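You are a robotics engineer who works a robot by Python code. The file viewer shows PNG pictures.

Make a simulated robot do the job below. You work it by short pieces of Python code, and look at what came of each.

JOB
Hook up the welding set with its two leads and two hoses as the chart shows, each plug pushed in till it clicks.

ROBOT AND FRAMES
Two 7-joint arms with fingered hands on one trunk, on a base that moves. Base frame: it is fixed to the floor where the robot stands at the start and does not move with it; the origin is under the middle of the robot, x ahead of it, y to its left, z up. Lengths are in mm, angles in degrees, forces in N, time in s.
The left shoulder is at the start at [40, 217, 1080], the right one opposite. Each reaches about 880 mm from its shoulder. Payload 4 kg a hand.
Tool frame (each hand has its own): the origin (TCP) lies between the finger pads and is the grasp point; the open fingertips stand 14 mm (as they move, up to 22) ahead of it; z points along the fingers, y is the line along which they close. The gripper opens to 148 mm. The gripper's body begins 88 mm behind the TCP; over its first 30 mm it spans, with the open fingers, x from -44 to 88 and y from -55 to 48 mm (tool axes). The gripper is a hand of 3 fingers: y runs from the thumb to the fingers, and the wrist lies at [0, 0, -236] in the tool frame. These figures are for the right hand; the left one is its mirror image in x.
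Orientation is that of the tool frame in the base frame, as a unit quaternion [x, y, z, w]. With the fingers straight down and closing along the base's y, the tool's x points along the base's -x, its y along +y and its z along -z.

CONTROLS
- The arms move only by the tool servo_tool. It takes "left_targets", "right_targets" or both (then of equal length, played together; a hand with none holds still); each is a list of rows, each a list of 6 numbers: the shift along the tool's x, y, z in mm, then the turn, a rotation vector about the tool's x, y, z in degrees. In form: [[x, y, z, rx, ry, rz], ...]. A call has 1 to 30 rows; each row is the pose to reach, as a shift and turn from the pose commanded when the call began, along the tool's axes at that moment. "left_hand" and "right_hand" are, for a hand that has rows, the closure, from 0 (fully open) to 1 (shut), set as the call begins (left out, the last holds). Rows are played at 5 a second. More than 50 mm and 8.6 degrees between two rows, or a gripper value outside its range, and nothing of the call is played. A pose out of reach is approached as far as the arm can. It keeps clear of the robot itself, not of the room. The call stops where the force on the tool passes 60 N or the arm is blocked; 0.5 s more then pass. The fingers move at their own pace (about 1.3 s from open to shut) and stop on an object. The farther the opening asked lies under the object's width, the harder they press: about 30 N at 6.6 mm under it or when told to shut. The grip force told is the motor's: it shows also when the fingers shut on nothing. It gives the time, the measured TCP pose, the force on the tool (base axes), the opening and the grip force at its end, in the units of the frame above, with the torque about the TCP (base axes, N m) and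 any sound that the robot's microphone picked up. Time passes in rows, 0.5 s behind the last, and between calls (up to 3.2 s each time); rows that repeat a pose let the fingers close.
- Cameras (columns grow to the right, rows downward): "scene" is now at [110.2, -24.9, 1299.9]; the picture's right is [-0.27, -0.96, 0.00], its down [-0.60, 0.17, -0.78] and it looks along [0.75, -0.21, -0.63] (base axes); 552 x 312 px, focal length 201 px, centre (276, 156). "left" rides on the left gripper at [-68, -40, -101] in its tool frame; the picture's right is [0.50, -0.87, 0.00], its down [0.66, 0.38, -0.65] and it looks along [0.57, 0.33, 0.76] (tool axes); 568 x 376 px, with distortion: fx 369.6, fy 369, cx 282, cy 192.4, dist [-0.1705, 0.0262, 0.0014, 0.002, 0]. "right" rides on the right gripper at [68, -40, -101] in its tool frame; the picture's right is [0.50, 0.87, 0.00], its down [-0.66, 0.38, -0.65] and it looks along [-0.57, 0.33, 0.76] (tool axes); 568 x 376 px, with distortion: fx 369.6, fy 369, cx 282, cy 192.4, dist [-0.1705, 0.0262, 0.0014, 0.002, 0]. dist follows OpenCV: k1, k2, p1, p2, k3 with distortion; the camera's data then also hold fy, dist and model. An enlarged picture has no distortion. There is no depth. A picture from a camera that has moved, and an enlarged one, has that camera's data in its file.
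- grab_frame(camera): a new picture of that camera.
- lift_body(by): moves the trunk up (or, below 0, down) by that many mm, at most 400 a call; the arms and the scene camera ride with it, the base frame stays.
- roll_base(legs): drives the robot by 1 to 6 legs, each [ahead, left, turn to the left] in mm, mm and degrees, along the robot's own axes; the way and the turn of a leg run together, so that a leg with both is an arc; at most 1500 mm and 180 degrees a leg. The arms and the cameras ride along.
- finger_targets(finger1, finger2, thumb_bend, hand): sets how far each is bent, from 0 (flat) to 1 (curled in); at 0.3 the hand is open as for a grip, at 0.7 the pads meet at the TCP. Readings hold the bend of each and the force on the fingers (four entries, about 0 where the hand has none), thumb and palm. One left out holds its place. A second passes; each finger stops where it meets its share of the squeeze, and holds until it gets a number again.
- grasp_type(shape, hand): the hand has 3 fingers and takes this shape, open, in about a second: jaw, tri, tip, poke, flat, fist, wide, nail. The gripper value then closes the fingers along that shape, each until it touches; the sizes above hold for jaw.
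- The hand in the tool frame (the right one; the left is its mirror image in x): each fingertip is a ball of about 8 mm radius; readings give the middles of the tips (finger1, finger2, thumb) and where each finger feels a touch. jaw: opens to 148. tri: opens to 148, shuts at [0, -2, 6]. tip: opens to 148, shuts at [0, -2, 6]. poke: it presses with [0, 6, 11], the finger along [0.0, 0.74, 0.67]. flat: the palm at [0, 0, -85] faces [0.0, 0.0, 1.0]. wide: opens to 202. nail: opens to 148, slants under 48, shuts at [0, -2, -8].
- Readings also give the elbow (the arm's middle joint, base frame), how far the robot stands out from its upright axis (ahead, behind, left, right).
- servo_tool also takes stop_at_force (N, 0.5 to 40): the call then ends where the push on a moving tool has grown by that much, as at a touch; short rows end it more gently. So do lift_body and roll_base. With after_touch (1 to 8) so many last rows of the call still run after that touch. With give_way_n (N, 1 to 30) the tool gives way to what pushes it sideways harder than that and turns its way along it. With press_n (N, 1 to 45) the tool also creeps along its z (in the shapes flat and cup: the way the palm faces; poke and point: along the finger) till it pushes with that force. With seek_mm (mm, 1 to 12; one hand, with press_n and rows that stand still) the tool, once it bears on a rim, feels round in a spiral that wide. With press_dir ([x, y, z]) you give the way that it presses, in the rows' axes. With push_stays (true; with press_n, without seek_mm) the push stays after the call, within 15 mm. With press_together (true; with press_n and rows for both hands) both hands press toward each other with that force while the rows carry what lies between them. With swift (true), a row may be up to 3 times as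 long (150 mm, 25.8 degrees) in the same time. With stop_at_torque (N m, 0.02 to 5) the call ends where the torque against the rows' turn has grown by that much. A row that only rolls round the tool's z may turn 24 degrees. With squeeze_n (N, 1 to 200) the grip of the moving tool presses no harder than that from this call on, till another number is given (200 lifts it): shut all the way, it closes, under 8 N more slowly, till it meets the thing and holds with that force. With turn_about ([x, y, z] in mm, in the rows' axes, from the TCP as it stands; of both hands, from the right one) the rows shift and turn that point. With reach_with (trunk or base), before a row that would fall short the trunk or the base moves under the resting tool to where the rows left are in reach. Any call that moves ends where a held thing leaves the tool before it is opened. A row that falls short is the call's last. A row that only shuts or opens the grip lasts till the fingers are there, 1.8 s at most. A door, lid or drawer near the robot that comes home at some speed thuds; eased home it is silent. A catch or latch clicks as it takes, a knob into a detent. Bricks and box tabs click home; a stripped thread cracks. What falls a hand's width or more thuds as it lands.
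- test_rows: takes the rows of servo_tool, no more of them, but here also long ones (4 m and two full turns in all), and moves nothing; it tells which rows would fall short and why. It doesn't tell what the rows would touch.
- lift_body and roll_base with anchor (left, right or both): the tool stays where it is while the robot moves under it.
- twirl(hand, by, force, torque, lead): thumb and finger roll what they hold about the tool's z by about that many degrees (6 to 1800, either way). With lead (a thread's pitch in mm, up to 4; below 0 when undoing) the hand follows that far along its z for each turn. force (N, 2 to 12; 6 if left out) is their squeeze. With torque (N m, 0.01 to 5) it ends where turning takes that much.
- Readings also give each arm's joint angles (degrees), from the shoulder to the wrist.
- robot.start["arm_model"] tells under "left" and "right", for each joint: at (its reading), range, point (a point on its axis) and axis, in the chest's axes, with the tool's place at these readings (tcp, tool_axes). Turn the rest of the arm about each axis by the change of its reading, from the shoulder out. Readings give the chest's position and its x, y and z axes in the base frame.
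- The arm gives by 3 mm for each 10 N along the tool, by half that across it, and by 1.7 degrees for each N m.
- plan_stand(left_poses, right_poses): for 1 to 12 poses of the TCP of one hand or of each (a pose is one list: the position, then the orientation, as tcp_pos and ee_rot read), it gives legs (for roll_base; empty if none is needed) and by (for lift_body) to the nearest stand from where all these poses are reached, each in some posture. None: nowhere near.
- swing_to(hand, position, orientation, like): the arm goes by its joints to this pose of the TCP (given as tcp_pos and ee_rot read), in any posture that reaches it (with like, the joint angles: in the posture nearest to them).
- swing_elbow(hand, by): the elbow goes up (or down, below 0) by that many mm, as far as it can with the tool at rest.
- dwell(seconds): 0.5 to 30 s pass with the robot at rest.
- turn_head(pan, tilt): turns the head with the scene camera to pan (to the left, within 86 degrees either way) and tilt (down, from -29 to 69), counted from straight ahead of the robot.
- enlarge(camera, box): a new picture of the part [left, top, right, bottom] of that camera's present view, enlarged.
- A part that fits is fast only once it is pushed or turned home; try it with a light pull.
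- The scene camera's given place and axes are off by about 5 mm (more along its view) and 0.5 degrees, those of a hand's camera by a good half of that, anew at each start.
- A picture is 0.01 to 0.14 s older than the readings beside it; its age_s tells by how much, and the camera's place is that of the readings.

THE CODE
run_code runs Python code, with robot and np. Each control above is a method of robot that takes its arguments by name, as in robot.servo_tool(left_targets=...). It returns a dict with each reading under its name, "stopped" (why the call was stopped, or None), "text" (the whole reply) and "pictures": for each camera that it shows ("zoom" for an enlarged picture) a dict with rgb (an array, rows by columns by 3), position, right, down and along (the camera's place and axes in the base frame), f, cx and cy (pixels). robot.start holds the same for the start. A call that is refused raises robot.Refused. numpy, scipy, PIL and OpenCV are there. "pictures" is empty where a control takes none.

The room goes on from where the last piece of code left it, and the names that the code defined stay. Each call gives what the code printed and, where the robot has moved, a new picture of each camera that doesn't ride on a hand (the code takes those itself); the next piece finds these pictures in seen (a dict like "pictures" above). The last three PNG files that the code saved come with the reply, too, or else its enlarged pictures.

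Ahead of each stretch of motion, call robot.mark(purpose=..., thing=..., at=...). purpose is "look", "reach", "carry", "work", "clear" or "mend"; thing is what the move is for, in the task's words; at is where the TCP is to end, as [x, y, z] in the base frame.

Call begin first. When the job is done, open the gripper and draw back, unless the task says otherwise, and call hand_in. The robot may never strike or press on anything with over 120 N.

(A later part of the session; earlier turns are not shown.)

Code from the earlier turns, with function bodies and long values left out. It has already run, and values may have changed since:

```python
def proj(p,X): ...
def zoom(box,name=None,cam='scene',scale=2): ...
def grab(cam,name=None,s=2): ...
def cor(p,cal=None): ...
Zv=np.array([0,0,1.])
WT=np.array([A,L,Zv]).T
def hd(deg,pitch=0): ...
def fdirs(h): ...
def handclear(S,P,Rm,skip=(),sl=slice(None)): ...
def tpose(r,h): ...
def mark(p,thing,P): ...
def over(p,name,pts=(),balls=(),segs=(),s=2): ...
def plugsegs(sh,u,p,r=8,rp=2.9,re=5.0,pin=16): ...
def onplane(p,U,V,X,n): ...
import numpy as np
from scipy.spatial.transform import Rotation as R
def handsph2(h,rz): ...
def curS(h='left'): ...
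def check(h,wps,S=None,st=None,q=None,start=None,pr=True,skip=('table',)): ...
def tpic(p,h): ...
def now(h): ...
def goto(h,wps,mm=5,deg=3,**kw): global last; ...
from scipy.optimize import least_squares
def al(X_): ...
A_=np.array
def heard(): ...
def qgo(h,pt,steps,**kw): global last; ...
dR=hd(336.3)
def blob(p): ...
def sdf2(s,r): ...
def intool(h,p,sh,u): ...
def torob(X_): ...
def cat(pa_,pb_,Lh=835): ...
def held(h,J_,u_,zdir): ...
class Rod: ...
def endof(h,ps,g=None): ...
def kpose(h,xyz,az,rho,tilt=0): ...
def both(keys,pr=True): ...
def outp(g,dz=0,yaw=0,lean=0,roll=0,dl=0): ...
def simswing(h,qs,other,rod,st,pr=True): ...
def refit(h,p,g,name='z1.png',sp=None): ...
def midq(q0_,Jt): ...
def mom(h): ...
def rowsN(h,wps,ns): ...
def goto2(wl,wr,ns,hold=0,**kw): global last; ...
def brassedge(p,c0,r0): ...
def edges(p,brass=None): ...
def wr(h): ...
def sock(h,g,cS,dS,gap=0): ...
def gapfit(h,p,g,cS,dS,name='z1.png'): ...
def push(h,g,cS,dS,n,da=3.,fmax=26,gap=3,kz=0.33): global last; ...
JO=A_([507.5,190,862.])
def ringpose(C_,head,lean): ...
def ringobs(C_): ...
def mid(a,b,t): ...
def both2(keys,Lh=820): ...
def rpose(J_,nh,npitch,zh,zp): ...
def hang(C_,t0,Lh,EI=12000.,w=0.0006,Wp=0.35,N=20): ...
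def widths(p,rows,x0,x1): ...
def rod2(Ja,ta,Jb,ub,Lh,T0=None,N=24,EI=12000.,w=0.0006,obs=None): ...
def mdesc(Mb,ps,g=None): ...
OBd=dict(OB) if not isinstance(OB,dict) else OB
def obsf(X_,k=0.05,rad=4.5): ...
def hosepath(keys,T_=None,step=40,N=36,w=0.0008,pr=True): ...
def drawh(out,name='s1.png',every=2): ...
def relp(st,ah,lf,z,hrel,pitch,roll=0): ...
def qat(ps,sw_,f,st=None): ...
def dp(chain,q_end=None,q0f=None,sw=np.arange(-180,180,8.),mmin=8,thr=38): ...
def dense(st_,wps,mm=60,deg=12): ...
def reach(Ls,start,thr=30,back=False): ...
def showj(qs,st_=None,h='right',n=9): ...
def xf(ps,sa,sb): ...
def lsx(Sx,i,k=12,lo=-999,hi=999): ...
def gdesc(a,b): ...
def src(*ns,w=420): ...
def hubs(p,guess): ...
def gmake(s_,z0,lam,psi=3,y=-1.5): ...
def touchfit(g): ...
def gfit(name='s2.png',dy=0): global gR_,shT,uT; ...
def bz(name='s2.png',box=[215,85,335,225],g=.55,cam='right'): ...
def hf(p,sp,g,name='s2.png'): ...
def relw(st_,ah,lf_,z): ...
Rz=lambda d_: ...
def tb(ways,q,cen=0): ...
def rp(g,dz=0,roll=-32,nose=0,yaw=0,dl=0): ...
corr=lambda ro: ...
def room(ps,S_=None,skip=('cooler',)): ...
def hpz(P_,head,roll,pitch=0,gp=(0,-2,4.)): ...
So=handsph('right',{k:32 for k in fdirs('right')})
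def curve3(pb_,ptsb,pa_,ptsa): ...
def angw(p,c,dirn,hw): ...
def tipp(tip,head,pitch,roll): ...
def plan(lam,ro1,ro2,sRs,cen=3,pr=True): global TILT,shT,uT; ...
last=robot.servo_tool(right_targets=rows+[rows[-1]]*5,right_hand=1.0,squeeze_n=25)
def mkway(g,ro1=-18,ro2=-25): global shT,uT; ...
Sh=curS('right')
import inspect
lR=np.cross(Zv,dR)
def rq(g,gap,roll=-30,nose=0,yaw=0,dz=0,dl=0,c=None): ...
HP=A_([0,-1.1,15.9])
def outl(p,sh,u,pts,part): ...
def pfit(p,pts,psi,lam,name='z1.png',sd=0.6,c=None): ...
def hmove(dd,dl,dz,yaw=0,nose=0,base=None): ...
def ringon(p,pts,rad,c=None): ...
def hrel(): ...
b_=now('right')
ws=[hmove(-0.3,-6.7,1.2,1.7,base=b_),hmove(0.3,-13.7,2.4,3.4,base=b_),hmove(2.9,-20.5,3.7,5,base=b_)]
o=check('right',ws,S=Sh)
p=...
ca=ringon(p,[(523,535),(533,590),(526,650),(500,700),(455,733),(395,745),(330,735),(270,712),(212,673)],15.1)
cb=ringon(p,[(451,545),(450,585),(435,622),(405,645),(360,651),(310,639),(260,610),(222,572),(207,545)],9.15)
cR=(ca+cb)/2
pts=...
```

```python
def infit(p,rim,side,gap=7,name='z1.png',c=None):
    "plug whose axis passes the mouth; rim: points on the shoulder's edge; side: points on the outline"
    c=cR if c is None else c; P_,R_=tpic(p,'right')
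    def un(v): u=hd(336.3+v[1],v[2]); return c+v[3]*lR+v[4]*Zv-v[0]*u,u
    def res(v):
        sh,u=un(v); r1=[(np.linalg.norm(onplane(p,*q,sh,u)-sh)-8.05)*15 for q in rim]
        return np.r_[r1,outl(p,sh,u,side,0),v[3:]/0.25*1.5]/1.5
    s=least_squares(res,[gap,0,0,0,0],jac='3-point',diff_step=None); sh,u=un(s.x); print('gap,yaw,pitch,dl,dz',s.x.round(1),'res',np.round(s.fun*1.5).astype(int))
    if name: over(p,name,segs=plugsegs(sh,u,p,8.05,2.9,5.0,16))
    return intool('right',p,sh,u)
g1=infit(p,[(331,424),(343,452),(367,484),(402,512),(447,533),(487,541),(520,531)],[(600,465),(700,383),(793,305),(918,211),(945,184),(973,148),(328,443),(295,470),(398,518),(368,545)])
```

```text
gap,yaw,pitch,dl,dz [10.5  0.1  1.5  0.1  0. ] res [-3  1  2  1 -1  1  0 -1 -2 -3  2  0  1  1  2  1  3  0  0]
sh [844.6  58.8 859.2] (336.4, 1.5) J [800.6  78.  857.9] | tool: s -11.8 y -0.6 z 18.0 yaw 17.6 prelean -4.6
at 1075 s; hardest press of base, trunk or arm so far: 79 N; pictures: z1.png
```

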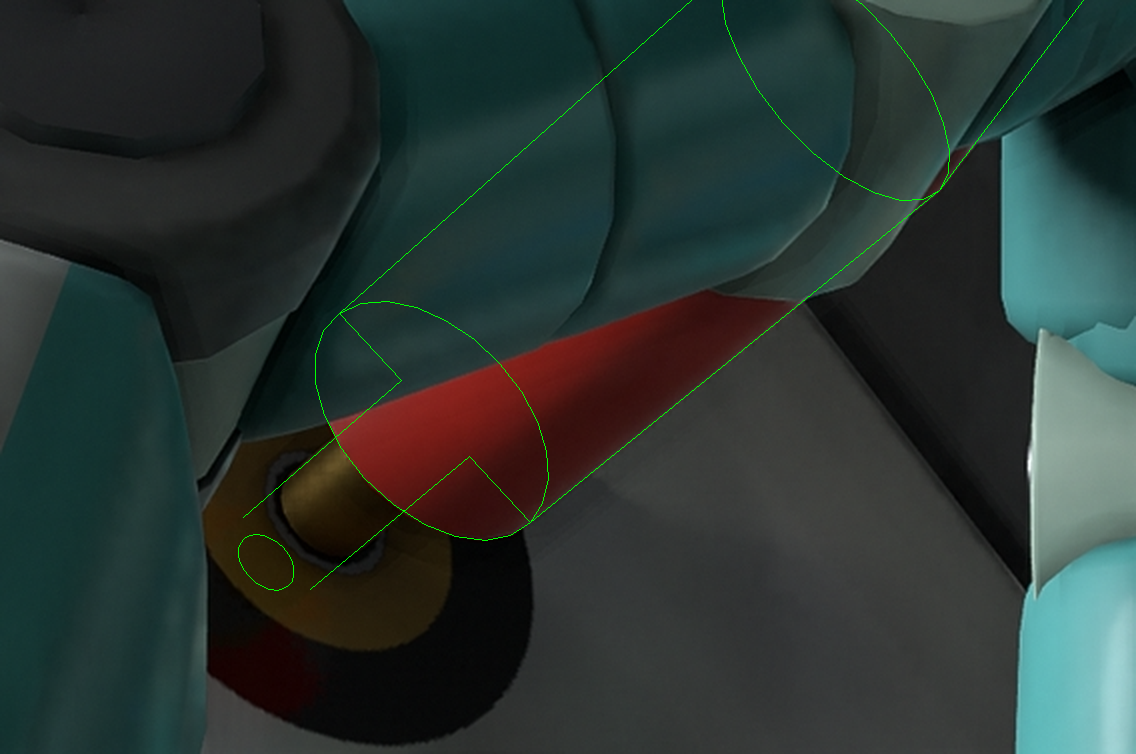

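```python
b_=now('right'); F1=al(last['right_mean force']); print(F1)
w3=hmove(5,0,1.8,base=b_); print(room(w3,Sh))
mark('work','red hose plug into COOLER RETURN',hmove(14,0,2,base=b_)[0])
goto('right',[w3],mm=1.5,deg=1.5,stop_at_force=12,hold=2)
print(last['stopped'],hrel(),heard(),al(last['right_mean force']) if last.get('right_mean force') else None)
p=bz('s2.png',[135,170,255,265])
```

```text
[-2.8  4.1 -0.4]
19torch4/face16
right stop None t 1076.4 P [798.8  88.3 872.6] F [-3.1  4.5 -0.3] T [ 0.   0.  -0.1] q [ -10.   89. -109.   72.  -45.  -12.   74.] sw -147 elbow [ 970.  321. 1295.] 
  >> left_mean force: [0.28, -0.18, -0.23]
  >> right_mean force: [-1.66, 4.18, -0.38]
  >> right joints allow a turn about the tool's z of: [100.0, -250.0]
  >> hardest press of base, trunk or arm so far: 79 N
  >> stops so far: 2
right tips [[1.4, 3.1, 2.3], [-5.5, 3.6, 5.7], [0.4, -4.7, 4.3]] bend [0.73, 0.71, 0.72] ff [0.0, 0.1, 0.1, 0.1, 0.0, 0.0] w 0.0 gf 25.5
None ('hold', array([-64.9,  -0.5,   0.1]), 'F(push,left,up)', array([ 2.6,  0.2, -0.2]), 'T', array([  31.,   32., -100.])) [] [-2.9  3.4 -0.4]
at 1076 s; hardest press of base, trunk or arm so far: 79 N; pictures: scene, s2.png
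```

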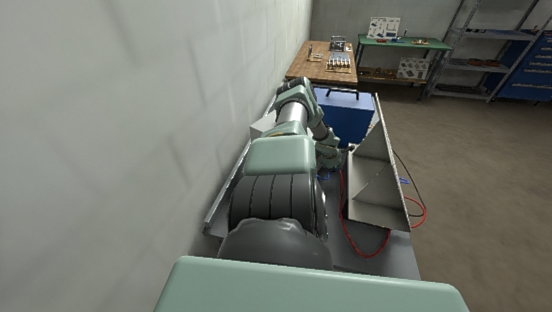

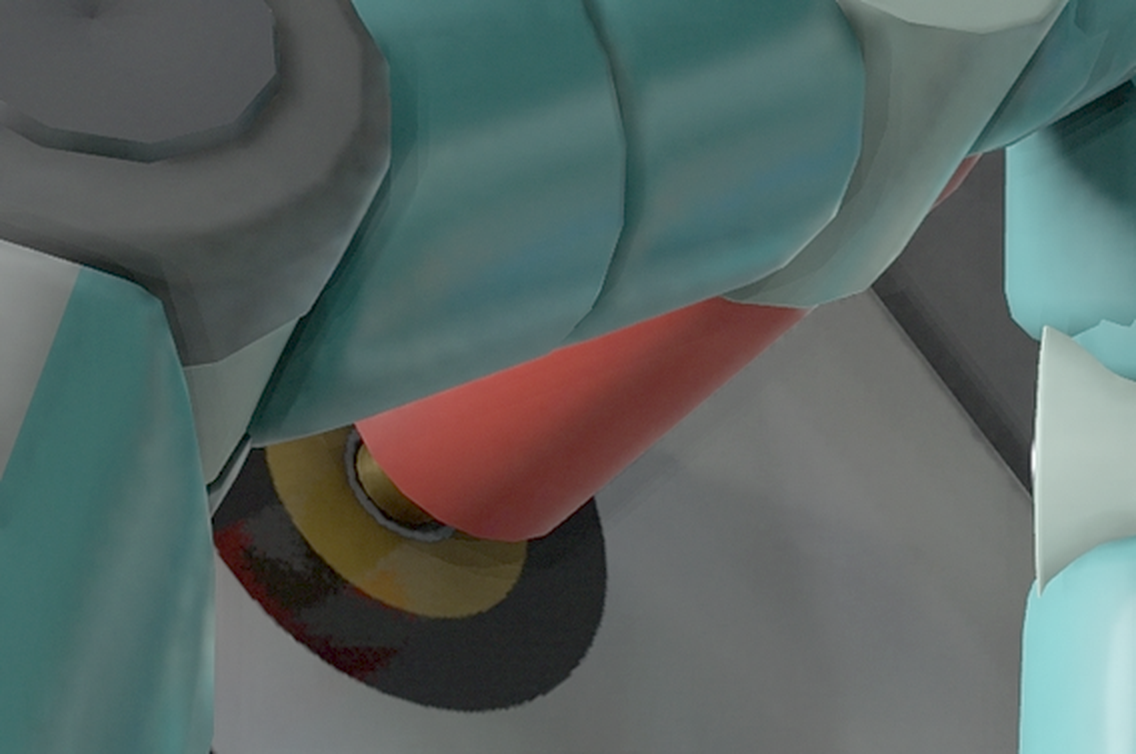

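```python
ca=ringon(p,[(596,500),(606,560),(602,615),(580,665),(535,700),(470,712),(400,697),(330,661),(265,607),(220,555)],15.1)
cb=ringon(p,[(526,548),(518,580),(495,608),(455,618),(405,610),(355,585),(308,541),(277,490),(267,450)],9.15)
cR=(ca+cb)/2
g1=infit(p,[(356,424),(368,452),(392,484),(428,512),(470,533),(510,541),(543,535)],[(595,494),(700,402),(808,312),(933,210),(958,187),(982,156)])
```

```text
ring shift l,z [-0.6 -0.1] rms 0.11
ring shift l,z [-0.5 -0.1] rms 0.09
gap,yaw,pitch,dl,dz [ 6.3  0.9 -0.3 -0.2  0. ] res [-2  1  2  0 -1  0  1  1 -2 -2  1  0  1 -1  0]
sh [848.1  56.3 859.4] (337.2, -0.3) J [803.8  74.9 859.7] | tool: s -11.2 y -0.8 z 17.3 yaw 16.0 prelean -3.5
at 1076 s; hardest press of base, trunk or arm so far: 79 N; pictures: z1.png
```

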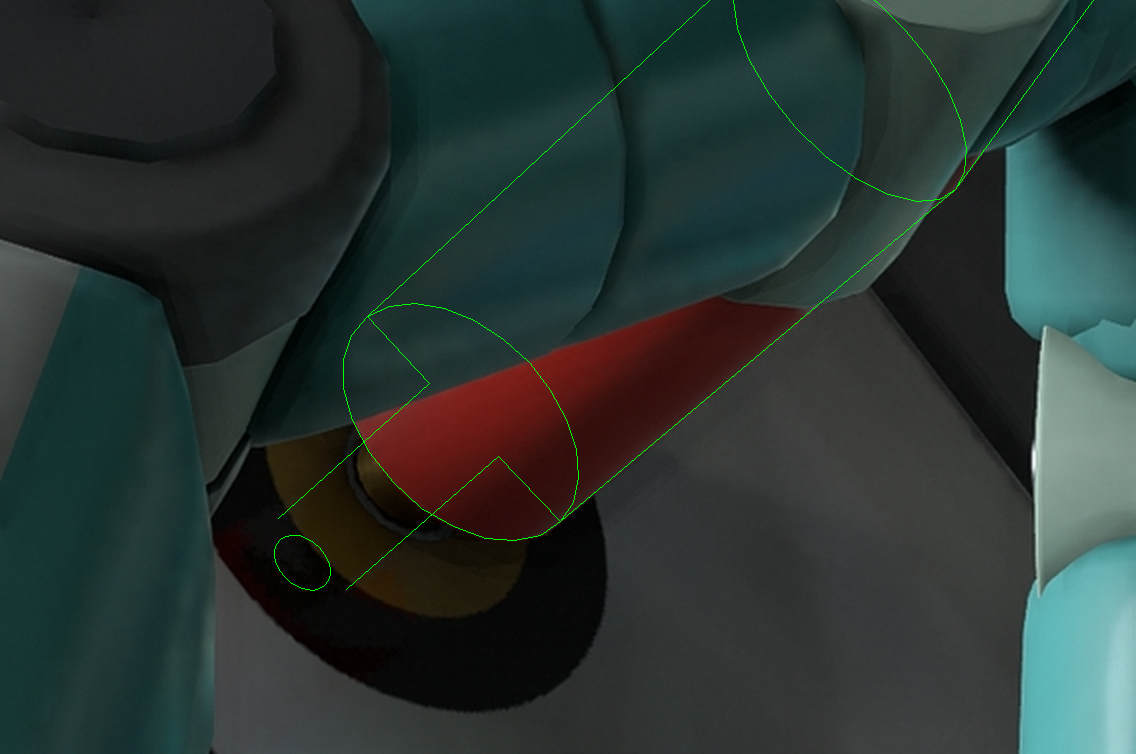

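```python
b_=now('right'); Sn=curS('right')
for yw,no in ((0,0),(0,3),(0,6),(-5,0),(5,0),(5,3)):
    w_=hmove(10,0,0,yw,no,base=b_); print(yw,no,room(w_,Sn),handclear(Sn,*w_,skip=[k for k in OBd if k!='cooler']),np.round(Sn[handclear(Sn,*w_,skip=[k for k in OBd if k!='cooler'])[2]]))
```

```text
0 0 26torch4/face6 (6.3, 'cooler', 22) [ -24.  -14. -101.   16.]
0 3 24torch4/face12 (11.6, 'cooler', 22) [ -24.  -14. -101.   16.]
0 6 22torch4/face17 (17.0, 'cooler', 23) [ -31.   18. -101.   17.]
-5 0 30torch4/face1 (0.8, 'cooler', 23) [ -31.   18. -101.   17.]
5 0 22torch4/face11 (11.2, 'cooler', 22) [ -24.  -14. -101.   16.]
5 3 20torch4/face16 (16.5, 'cooler', 22) [ -24.  -14. -101.   16.]
at 1076 s; hardest press of base, trunk or arm so far: 79 N; pictures: none, as the robot has not moved
```

```python
def hstate():
    P_,R_=tpose(last,'right'); x=P_+R_@HP-cR; m=last.get('right_mean force'); F_=al(m) if m is not None else wr('right')[0]
    return np.round([x@dR,x@lR,x[2]],1),np.round([-F_@dR,F_@lR,F_[2]],1)
def hpush(dd,dl,dz,yaw=0,nose=0,**kw):
    global last
    st_=(dR*dd+lR*dl+Zv*dz,Zv*yaw-lR*nose); n=int(np.ceil(abs(dd)/2)); 
    qgo('right',HP,[(st_[0]*k/n,st_[1]*k/n) for k in range(1,n+1)]+[st_]*2,**kw)
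    print('cmd',np.round([dd,dl,dz],1),'->',*hstate(),heard(),last['stopped'],last['right_fingertips'],last['right_finger forces'],last['right_grip_force'])
print(hstate())
hpush(6,0.5,0,2,3)
p=bz('s2.png',[150,160,270,255])
```

```text
(array([-64.9,   0. ,   0.2]), array([ 4.1,  2. , -0.4]))
cmd [6.  0.5 0. ] -> [-62.7  -0.3   0.4] [9.2 2.3 0.3] [] None [[1.4, 3.1, 2.3], [-5.5, 3.6, 5.7], [0.4, -4.7, 4.3]] [0.1, 0.0, 0.0, 0.0, 0.0, 0.0] 25.3
at 1078 s; hardest press of base, trunk or arm so far: 79 N; pictures: scene, s2.png
```

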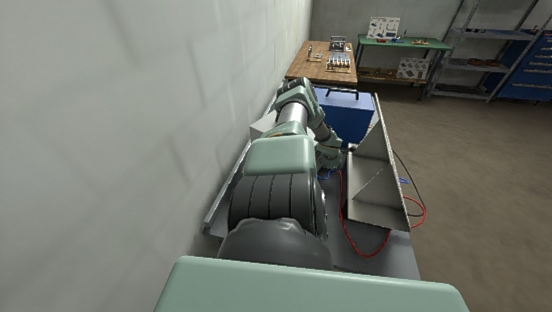

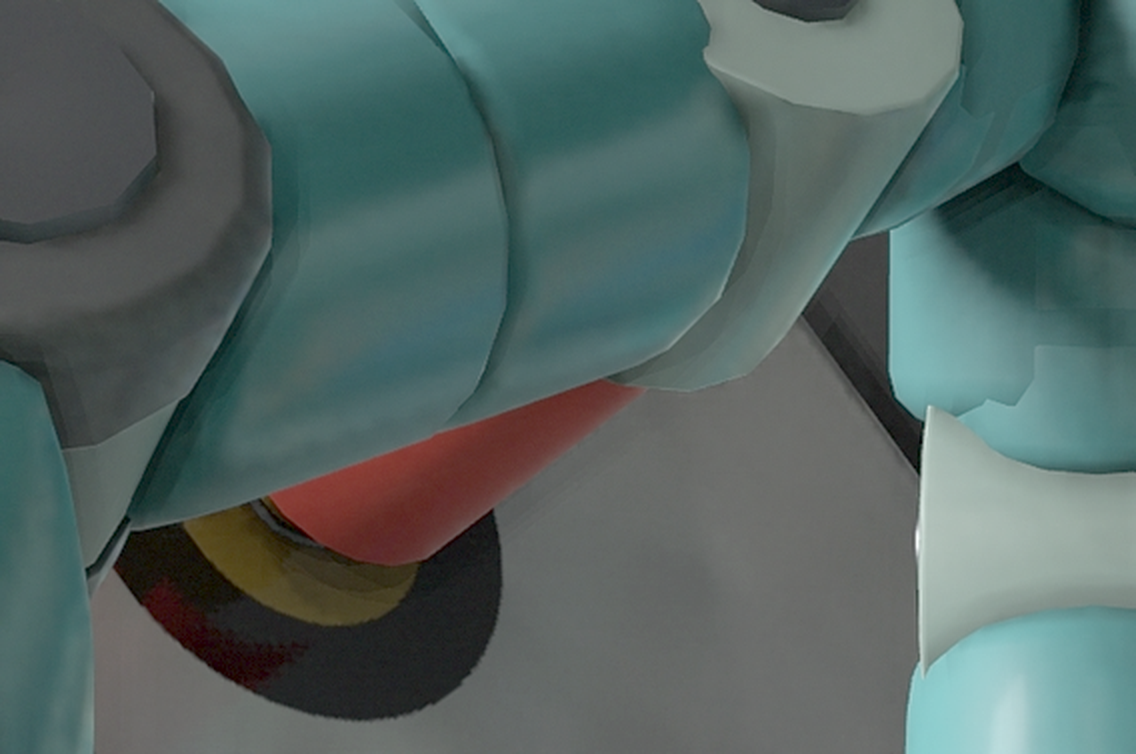

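```python
for i in range(3):
    x,F_=hstate()
    hpush(5 if F_[0]<18 else 3.5,float(np.clip(0.3-x[1],-1.5,1.5)),float(np.clip(0.3-x[2],-1.5,1.5)))
    x,F_=hstate()
    if heard() or last['stopped'] or F_[0]>25 or abs(F_[1]-2)>4 or abs(F_[2])>4 or x[0]>-55: break
print(last['text'][:0],room(now('right'),Sn))
p=bz('s2.png',[150,160,270,255])
```

```text
cmd [ 5.   0.6 -0.1] -> [-59.7   0.6  -0.4] [13.  2. -0.] [] None [[1.4, 3.1, 2.3], [-4.3, 4.8, 6.1], [-0.7, -3.7, 4.0]] [0.0, 0.0, 0.0, 0.0, 0.1, 0.0] 24.9
cmd [ 5.  -0.3  0.7] -> [-56.1   2.2   1.5] [14.8  2.3 -1.1] ['heard: snap'] None [[1.4, 3.1, 2.3], [-4.3, 4.8, 6.1], [-0.7, -3.7, 4.0]] [0.1, 0.0, 0.1, 0.0, 0.0, 0.1] 24.7
 24torch4/face12
at 1080 s; hardest press of base, trunk or arm so far: 79 N; pictures: scene, s2.png
```

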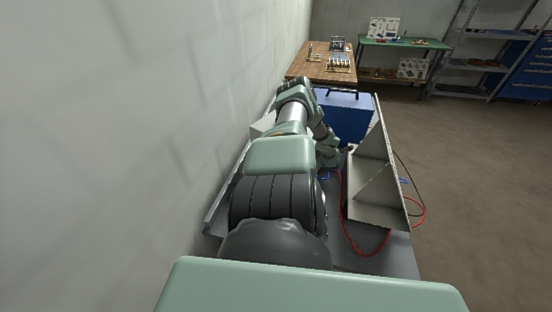

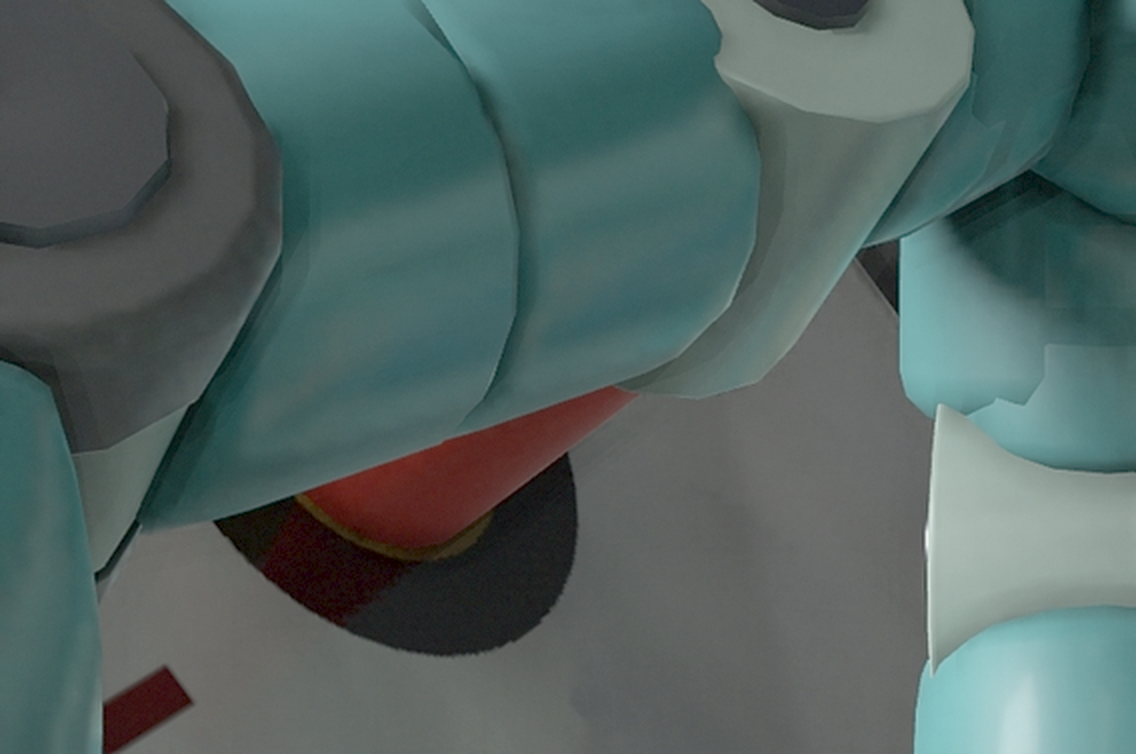

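```python
mark('work','light pull on the red plug in COOLER RETURN',now('right')[0]-4*dR)
hpush(-15,-1.5,-1)
p=bz('s2.png',[150,160,270,255])
```

```text
cmd [-15.   -1.5  -1. ] -> [-59.6  -0.    0.2] [-0.4  2.7 -1.2] [] None [[1.4, 3.1, 2.3], [-4.3, 4.8, 6.1], [-0.7, -3.7, 4.0]] [0.0, 0.1, 0.1, 0.1, 0.1, 0.0] 25.0
at 1082 s; hardest press of base, trunk or arm so far: 79 N; pictures: scene, s2.png
```

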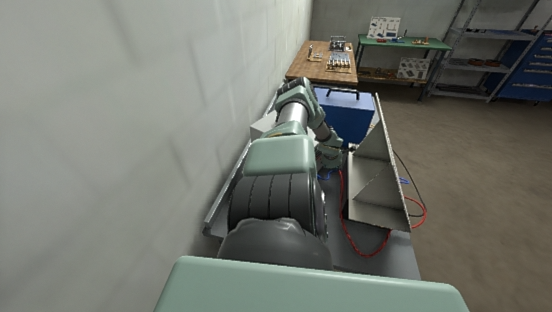

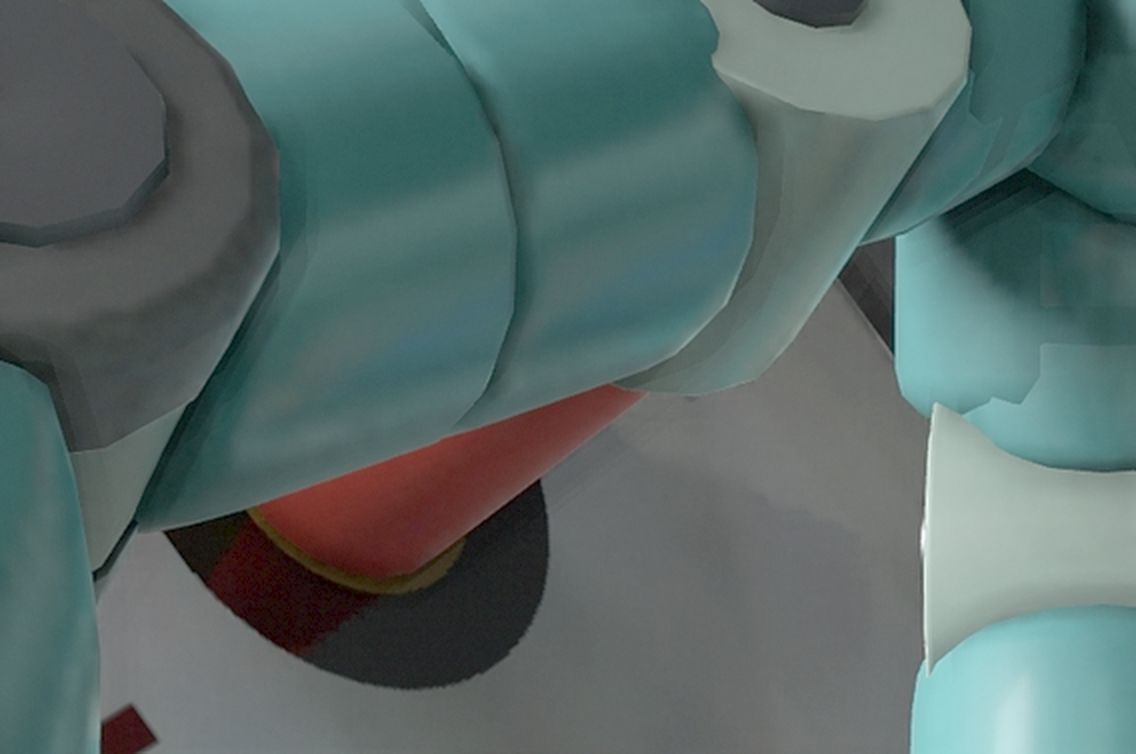

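```python
hpush(-2,0,0.5)
p=bz('s2.png',[150,160,270,255])
b_=now('right'); print(b_[0].round(1), b_[1].round(2))
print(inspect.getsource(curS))
for c in (0.9,0.85,0.8,0.75,0.7):
    try: print(c,room(b_,Sshape(c)))
    except Exception as e: print(e); break
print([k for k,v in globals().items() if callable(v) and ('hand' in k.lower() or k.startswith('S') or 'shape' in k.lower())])
```

```text
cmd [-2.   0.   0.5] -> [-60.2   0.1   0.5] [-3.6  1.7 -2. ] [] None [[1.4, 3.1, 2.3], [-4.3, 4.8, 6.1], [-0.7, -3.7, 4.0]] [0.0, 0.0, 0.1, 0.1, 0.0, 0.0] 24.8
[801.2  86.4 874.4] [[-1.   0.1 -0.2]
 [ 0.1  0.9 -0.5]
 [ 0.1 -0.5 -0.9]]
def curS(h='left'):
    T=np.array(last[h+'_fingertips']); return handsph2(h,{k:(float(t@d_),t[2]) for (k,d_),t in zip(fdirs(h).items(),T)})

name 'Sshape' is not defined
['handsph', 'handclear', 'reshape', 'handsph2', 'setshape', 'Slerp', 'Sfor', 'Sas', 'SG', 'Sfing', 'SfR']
at 1083 s; hardest press of base, trunk or arm so far: 79 N; pictures: scene, s2.png
```

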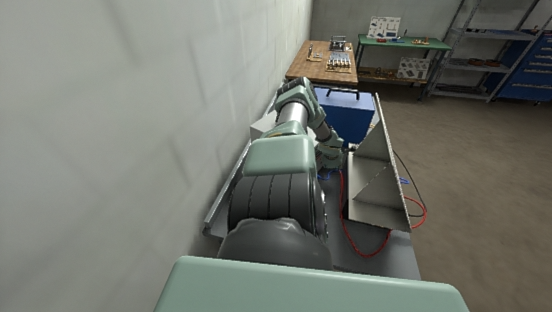

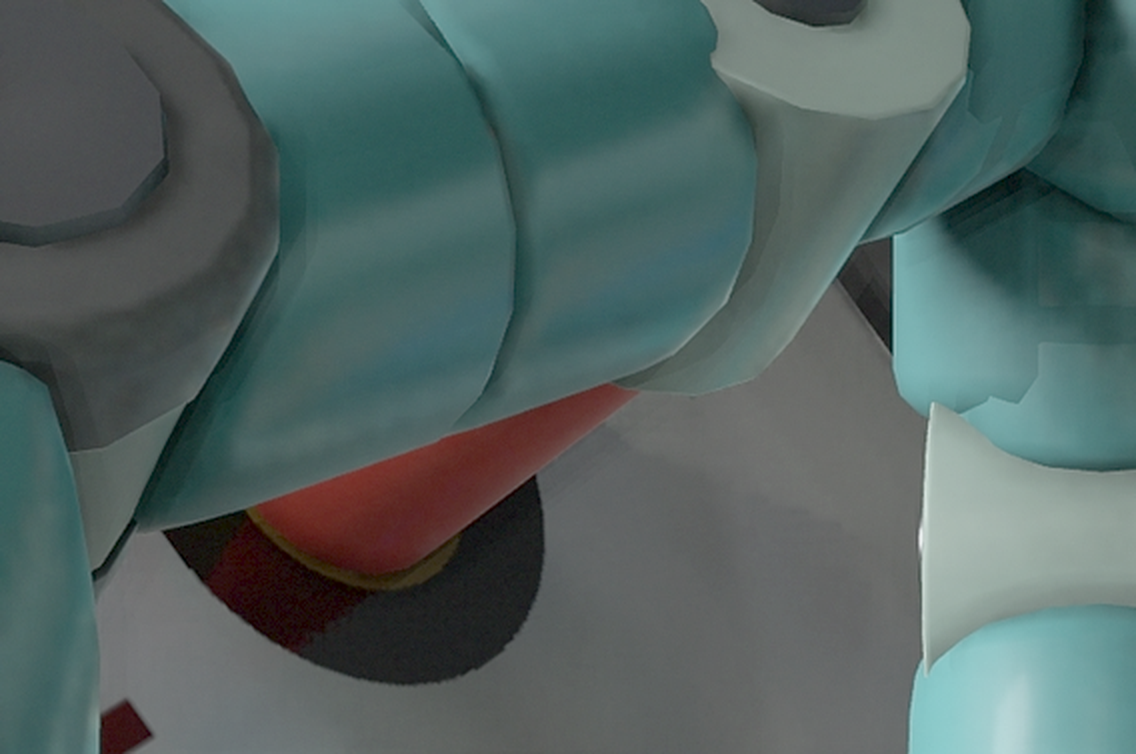

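```python
def Srad(r): return handsph2('right',{k:(r,6.) for k in fdirs('right')})
for r in (20,24,28): print(r,room(b_,Srad(r)))
P0,R0=b_
e1=(P0-R0[:,2]*45-dR*4,R0)
Rx=R.from_rotvec(np.radians(A_([-8,0,0.]))).as_matrix()@R0
e2=(A_([812,165,985.]),R0)
for cand in [(850,290,1060.),(870,330,1080.),(900,350,1090.)]:
    e3=(A_(cand),R0)
    print(cand,[room(x,Srad(24)) for x in (e1,e2)],room(e3,So))
    o=check('right',[e1,e2,e3],S=Srad(24)); o=check('right',[e3],S=So,start=e2,q=check('right',[e1,e2],S=Srad(24),pr=False)['q'][-1])
print(So[:3], [ (k) for k in OBd])
```

```text
20 8torch4/face19
24 5torch4/face17
28 3torch4/face15
(850, 290, 1060.0) ['12torch4/face22', '52chart0/face39'] 69board32/face98
check {'err': 0.2, 'arm': (43.6, 'cooler', 12, 0), 'hand': (6.9, 'torch', 4, 0), 'marg': 5} [ -23.  125. -100.  139.  -10.  -50.   50.] sw -148
check {'err': 0.2, 'arm': (103.3, 'board', 12, 0), 'hand': (36.6, 'cooler', 11, 0), 'marg': 5} [ -23.  125. -100.  139.  -10.  -50.   50.] sw -148
(870, 330, 1080.0) ['12torch4/face22', '52chart0/face39'] 90board32/face123
check {'err': 28.4, 'arm': (43.6, 'cooler', 12, 0), 'hand': (6.9, 'torch', 4, 0), 'marg': 4} [-61. 131. -88. 140. -37. -61.  94.] sw -120
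check {'err': 28.4, 'arm': (74.9, 'wall', 6, 13), 'hand': (36.2, 'cooler', 11, 0), 'marg': 4} [-61. 131. -88. 140. -37. -61.  94.] sw -120
(900, 350, 1090.0) ['12torch4/face22', '52chart0/face39'] 121board32/face136
check {'err': 43.7, 'arm': (43.6, 'cooler', 12, 0), 'hand': (6.9, 'torch', 4, 0), 'marg': 4} [-59. 139. -86. 140. -47. -50. 100.] sw -123
check {'err': 43.7, 'arm': (49.5, 'wall', 6, 15), 'hand': (34.6, 'cooler', 11, 1), 'marg': 4} [-59. 139. -86. 140. -47. -50. 100.] sw -123
[[27.7 16.   6.   8. ]
 [32.8 18.9 -1.7  8.5]
 [37.9 21.9 -9.4  9. ]] ['table', 'torch', 'chartbase', 'board', 'ribL', 'ribR', 'cooler', 'coolhandle', 'inverter', 'invhandle', 'work', 'splash', 'wall', 'cab', 'cab2', 'bar', 'legB', 'legF']
at 1083 s; hardest press of base, trunk or arm so far: 79 N; pictures: none, as the robot has not moved
```

```python
e0=hmove(4.5,0,0,base=b_); e1=(P0-R0[:,2]*45+dR*5,R0)
print(room(hmove(1,0,0,base=b_),Srad(21.5)),room((e1[0]-3.5*dR,R0),Srad(21.5)))
mark('clear','red hose plug in COOLER RETURN',e1[0])
goto('right',[e0],mm=2,deg=2,hold=3,right_hand=0.82)
print(hstate(),heard(),last['stopped'])
if not last['stopped']:
    Pn,Rn=now('right')
    goto('right',[(Pn-Rn[:,2]*45+dR*2,Rn)],mm=5,deg=2,stop_at_force=4)
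    print(hstate(),heard(),last['stopped'])
p=grab('right','s1.png')
```

```text
8torch4/face17 18torch4/face18
right stop None t 1083.8 P [801.2  84.9 876.1] F [ 2.3 -1.7  0.8] T [ 0.  -0.   0.1] q [ -12.   89. -110.   73.  -44.  -19.   78.] sw -144 elbow [ 968.  321. 1295.] 
  >> left_mean force: [0.41, -0.32, 0.11]
  >> right_mean force: [1.84, -1.25, 1.26]
  >> right joints allow a turn about the tool's z of: [90.0, -250.0]
  >> hardest press of base, trunk or arm so far: 79 N
  >> stops so far: 2
right tips [[19.4, 10.0, 4.4], [-19.2, 10.9, 5.7], [0.1, -21.7, 5.7]] bend [0.63, 0.63, 0.62] ff [0.0, 0.0, 0.0, 0.0, 0.1, 0.0] w 28.5 gf 0.1
(array([-60.2,  -2.1,   3.7]), array([-2.2,  0.3,  1.3])) [] None
right stop None t 1086.3 P [812.6 105.  911.9] F [-0.   0.4 -0.2] T [-0. -0.  0.] q [ -12.   97. -107.   85.  -33.  -22.   64.] sw -148 elbow [ 982.  321. 1344.] 
  >> right joints allow a turn about the tool's z of: [260.0, -250.0]
  >> hardest press of base, trunk or arm so far: 79 N
  >> stops so far: 2
right tips [[18.2, 11.1, 6.2], [-19.2, 10.9, 5.7], [0.1, -21.7, 5.7]] bend [0.63, 0.63, 0.62] ff [0.1, 0.0, 0.0, 0.1, 0.0, 0.0] w 27.6 gf 0.0
(array([-57.8,  20.9,  39.5]), array([ 0.2,  0.4, -0.2])) [] None
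at 1086 s; hardest press of base, trunk or arm so far: 79 N; pictures: scene, s1.png
```

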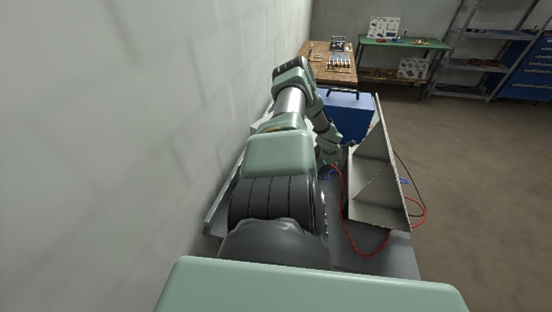

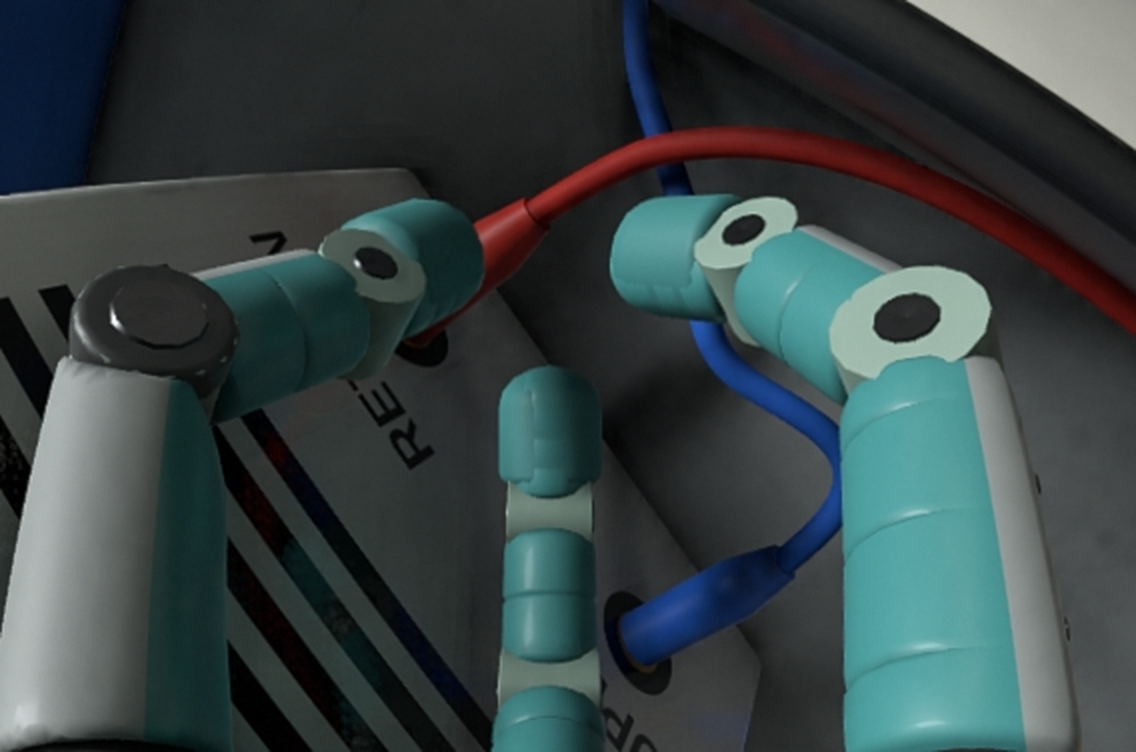

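```python
pS=bz('s2.png',[285,265,405,355]); pR=bz('s3.png',[170,95,290,190])
b_=now('right'); R0=b_[1]
e2=(A_([822,170,990.]),R0); e3=(A_([850,270,1045.]),R0)
o=check('right',[e2],S=Srad(22)); o2=check('right',[e3],S=Srad(50),start=e2,q=o['q'][-1]); print(room(e2,Srad(50)),room(e3,Srad(50)),room(e3,Srad(82)))
```

```text
check {'err': 0.3, 'arm': (73.4, 'cooler', 12, 0), 'hand': (17.3, 'cooler', 11, 0), 'marg': 35} [ -17.  111. -103.  109.  -22.  -31.   54.] sw -149
check {'err': 0.2, 'arm': (114.6, 'board', 12, 0), 'hand': (24.7, 'cooler', 11, 0), 'marg': 10} [-24. 123. -98. 134.  -9. -46.  49.] sw -149
46chart0/face22 72board32/face76 55ribL0/face81
at 1086 s; hardest press of base, trunk or arm so far: 79 N; pictures: s2.png, s3.png
```

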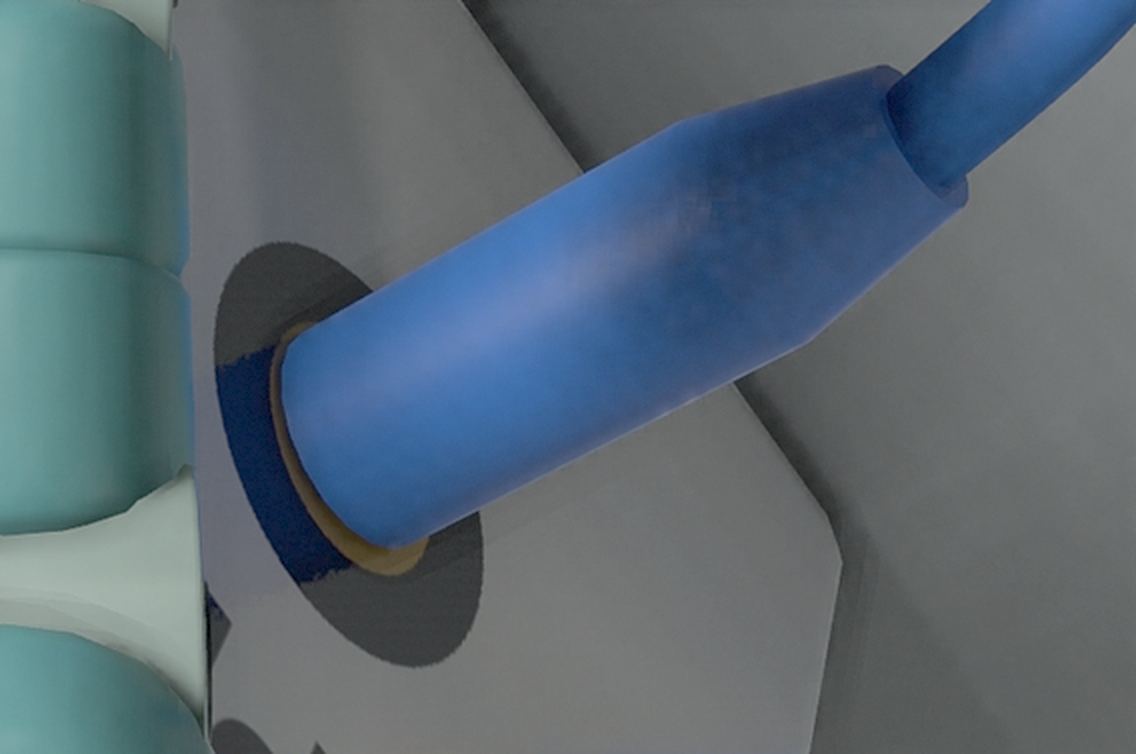

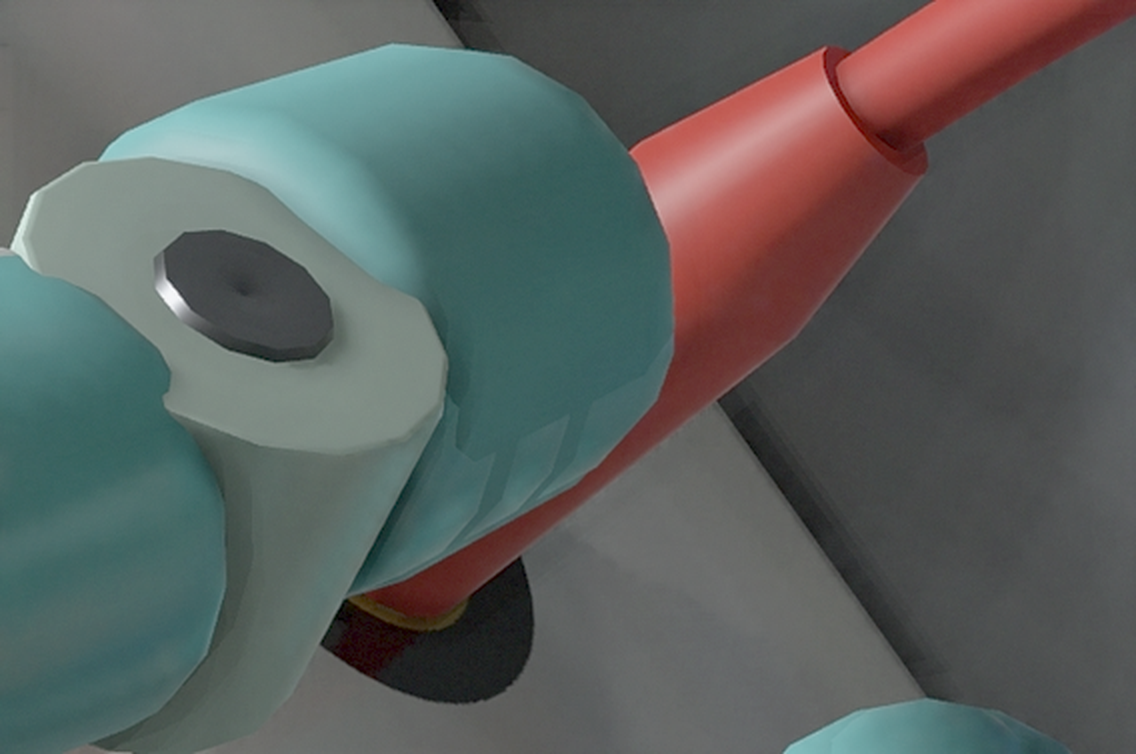

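```python
mark('clear','red hose plug in COOLER RETURN',e3[0])
goto('right',[e2],mm=14,deg=3)
if not last['stopped']:
    goto('right',[e3],mm=16,deg=3,right_hand=0.4)
print(last['stopped'],heard())
p=grab('right','s1.png'); ps=grab('scene','s3.png'); pz=zoom([380,160,440,250],'s2.png','scene')
```

```text
right stop None t 1088.3 P [821.4 170.5 989.2] F [ 0.2  0.5 -0.4] T [0. 0. 0.] q [ -17.  111. -104.  109.  -22.  -32.   56.] sw -148 elbow [1004.  339. 1425.] 
  >> right joints allow a turn about the tool's z of: [240.0, -260.0]
  >> hardest press of base, trunk or arm so far: 79 N
  >> stops so far: 2
right tips [[18.2, 11.1, 6.2], [-19.2, 10.9, 5.7], [0.1, -21.7, 5.7]] bend [0.63, 0.63, 0.62] ff [0.0, 0.1, 0.1, 0.0, 0.0, 0.0] w 27.6 gf 0.0
right stop None t 1090.6 P [ 853.5  269.4 1043.3] F [ 0.3  0.1 -0.2] T [ 0. -0.  0.] q [-23. 122. -99. 134.  -8. -46.  48.] sw -149 elbow [1041.  370. 1487.] 
  >> right joints allow a turn about the tool's z of: [220.0, -260.0]
  >> hardest press of base, trunk or arm so far: 79 N
  >> stops so far: 2
right tips [[44.3, 25.8, 5.6], [-43.9, 25.8, 6.2], [0.2, -51.5, 6.1]] bend [0.46, 0.46, 0.46] ff [0.0, 0.1, 0.1, 0.0, 0.0, 0.0] w 87.9 gf 0.0
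None []
at 1091 s; hardest press of base, trunk or arm so far: 79 N; pictures: scene, s1.png, s3.png, s2.png
```

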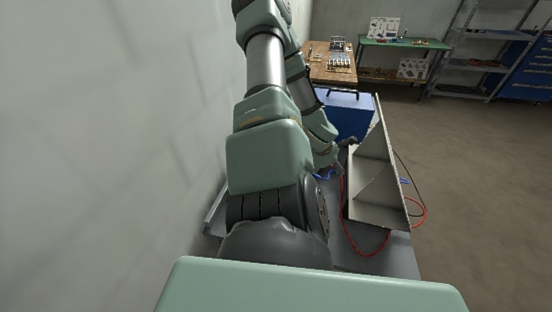

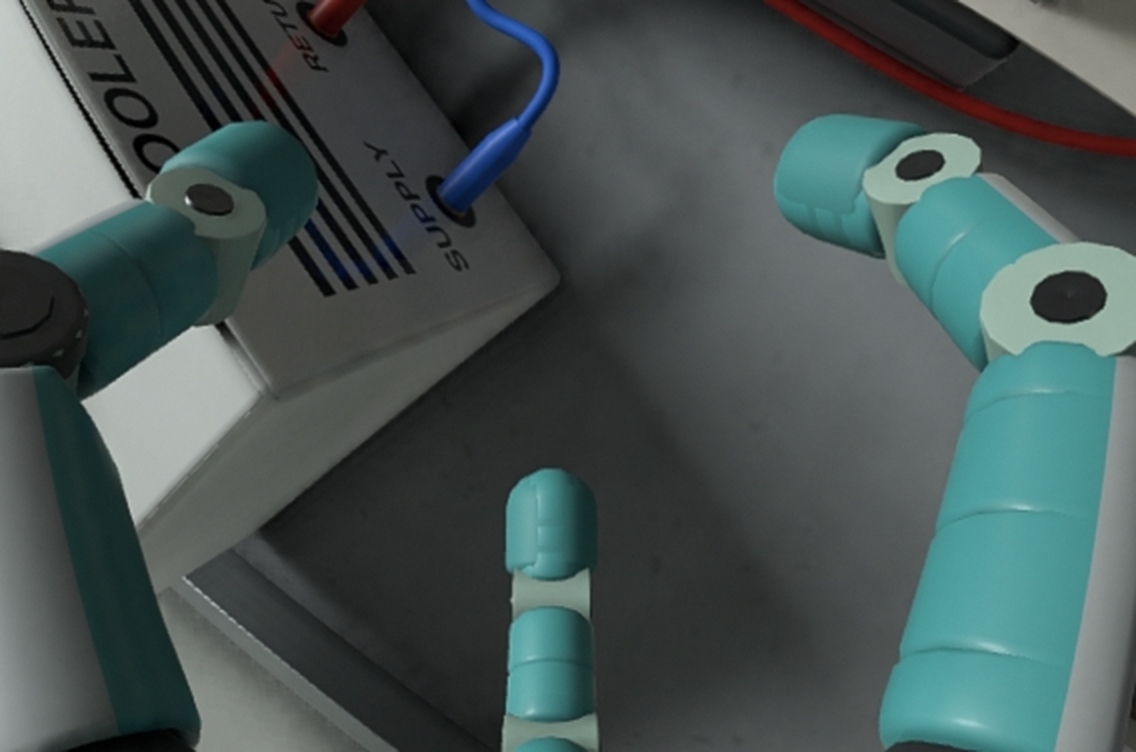

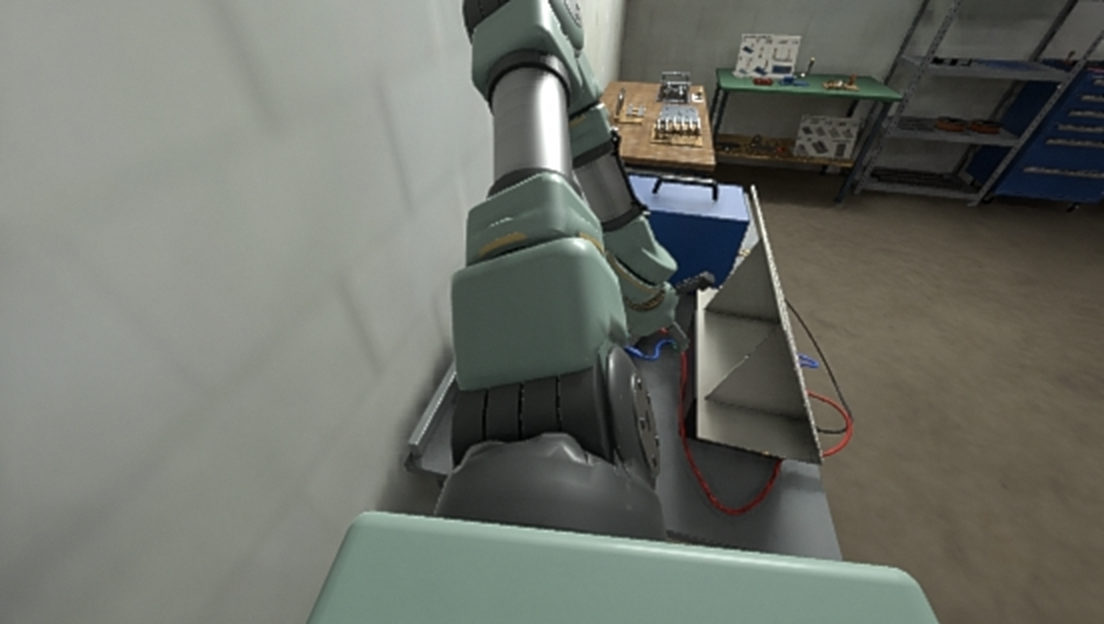

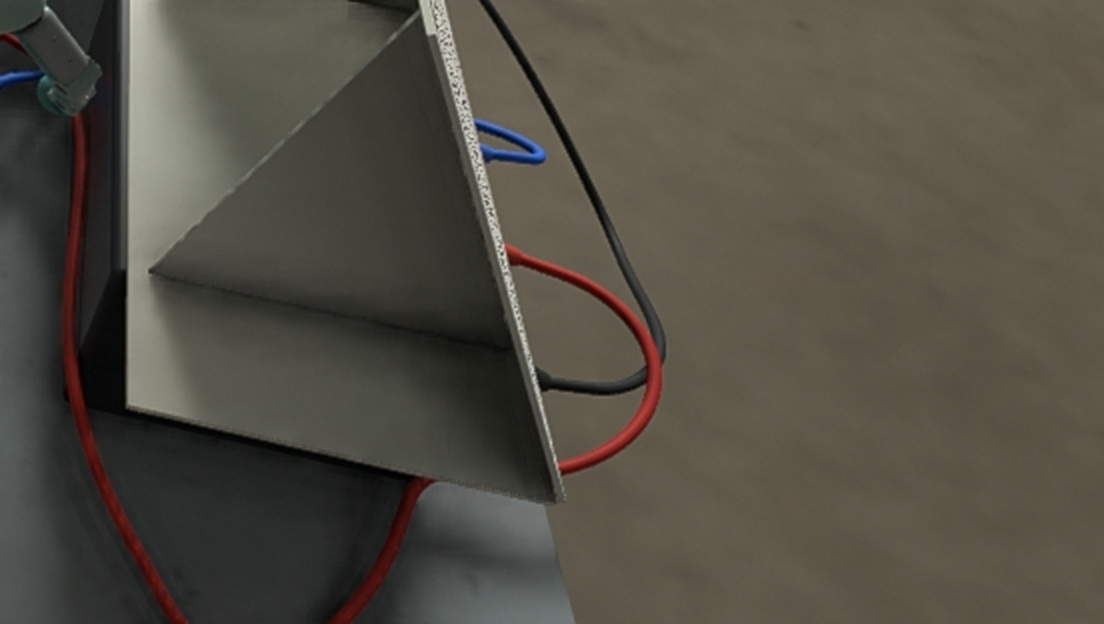

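```python
pz=zoom([385,174,435,224],'s3.png','scene')
pR=bz('s1.png',[125,0,205,50]); pS=bz('s2.png',[195,50,285,120])
q=cor(pz)
print('JO',(proj(q,WT@JO)+.5)*2-.5)
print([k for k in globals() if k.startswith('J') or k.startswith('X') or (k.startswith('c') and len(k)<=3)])
```

```text
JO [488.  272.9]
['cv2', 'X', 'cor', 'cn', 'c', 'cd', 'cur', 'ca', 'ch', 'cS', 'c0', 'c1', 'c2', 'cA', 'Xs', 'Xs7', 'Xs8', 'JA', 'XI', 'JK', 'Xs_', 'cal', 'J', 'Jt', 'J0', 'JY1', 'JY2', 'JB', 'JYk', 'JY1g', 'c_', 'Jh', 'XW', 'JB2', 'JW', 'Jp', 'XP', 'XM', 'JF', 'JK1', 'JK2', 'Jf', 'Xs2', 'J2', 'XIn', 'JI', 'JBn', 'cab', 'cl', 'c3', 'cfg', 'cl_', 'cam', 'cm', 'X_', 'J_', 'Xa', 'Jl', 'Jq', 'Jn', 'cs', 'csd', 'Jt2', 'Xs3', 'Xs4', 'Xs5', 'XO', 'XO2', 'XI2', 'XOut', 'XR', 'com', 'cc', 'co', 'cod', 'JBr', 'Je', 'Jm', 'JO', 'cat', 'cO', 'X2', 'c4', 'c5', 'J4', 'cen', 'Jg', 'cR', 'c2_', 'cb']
at 1091 s; hardest press of base, trunk or arm so far: 79 N; pictures: s3.png, s1.png, s2.png
```

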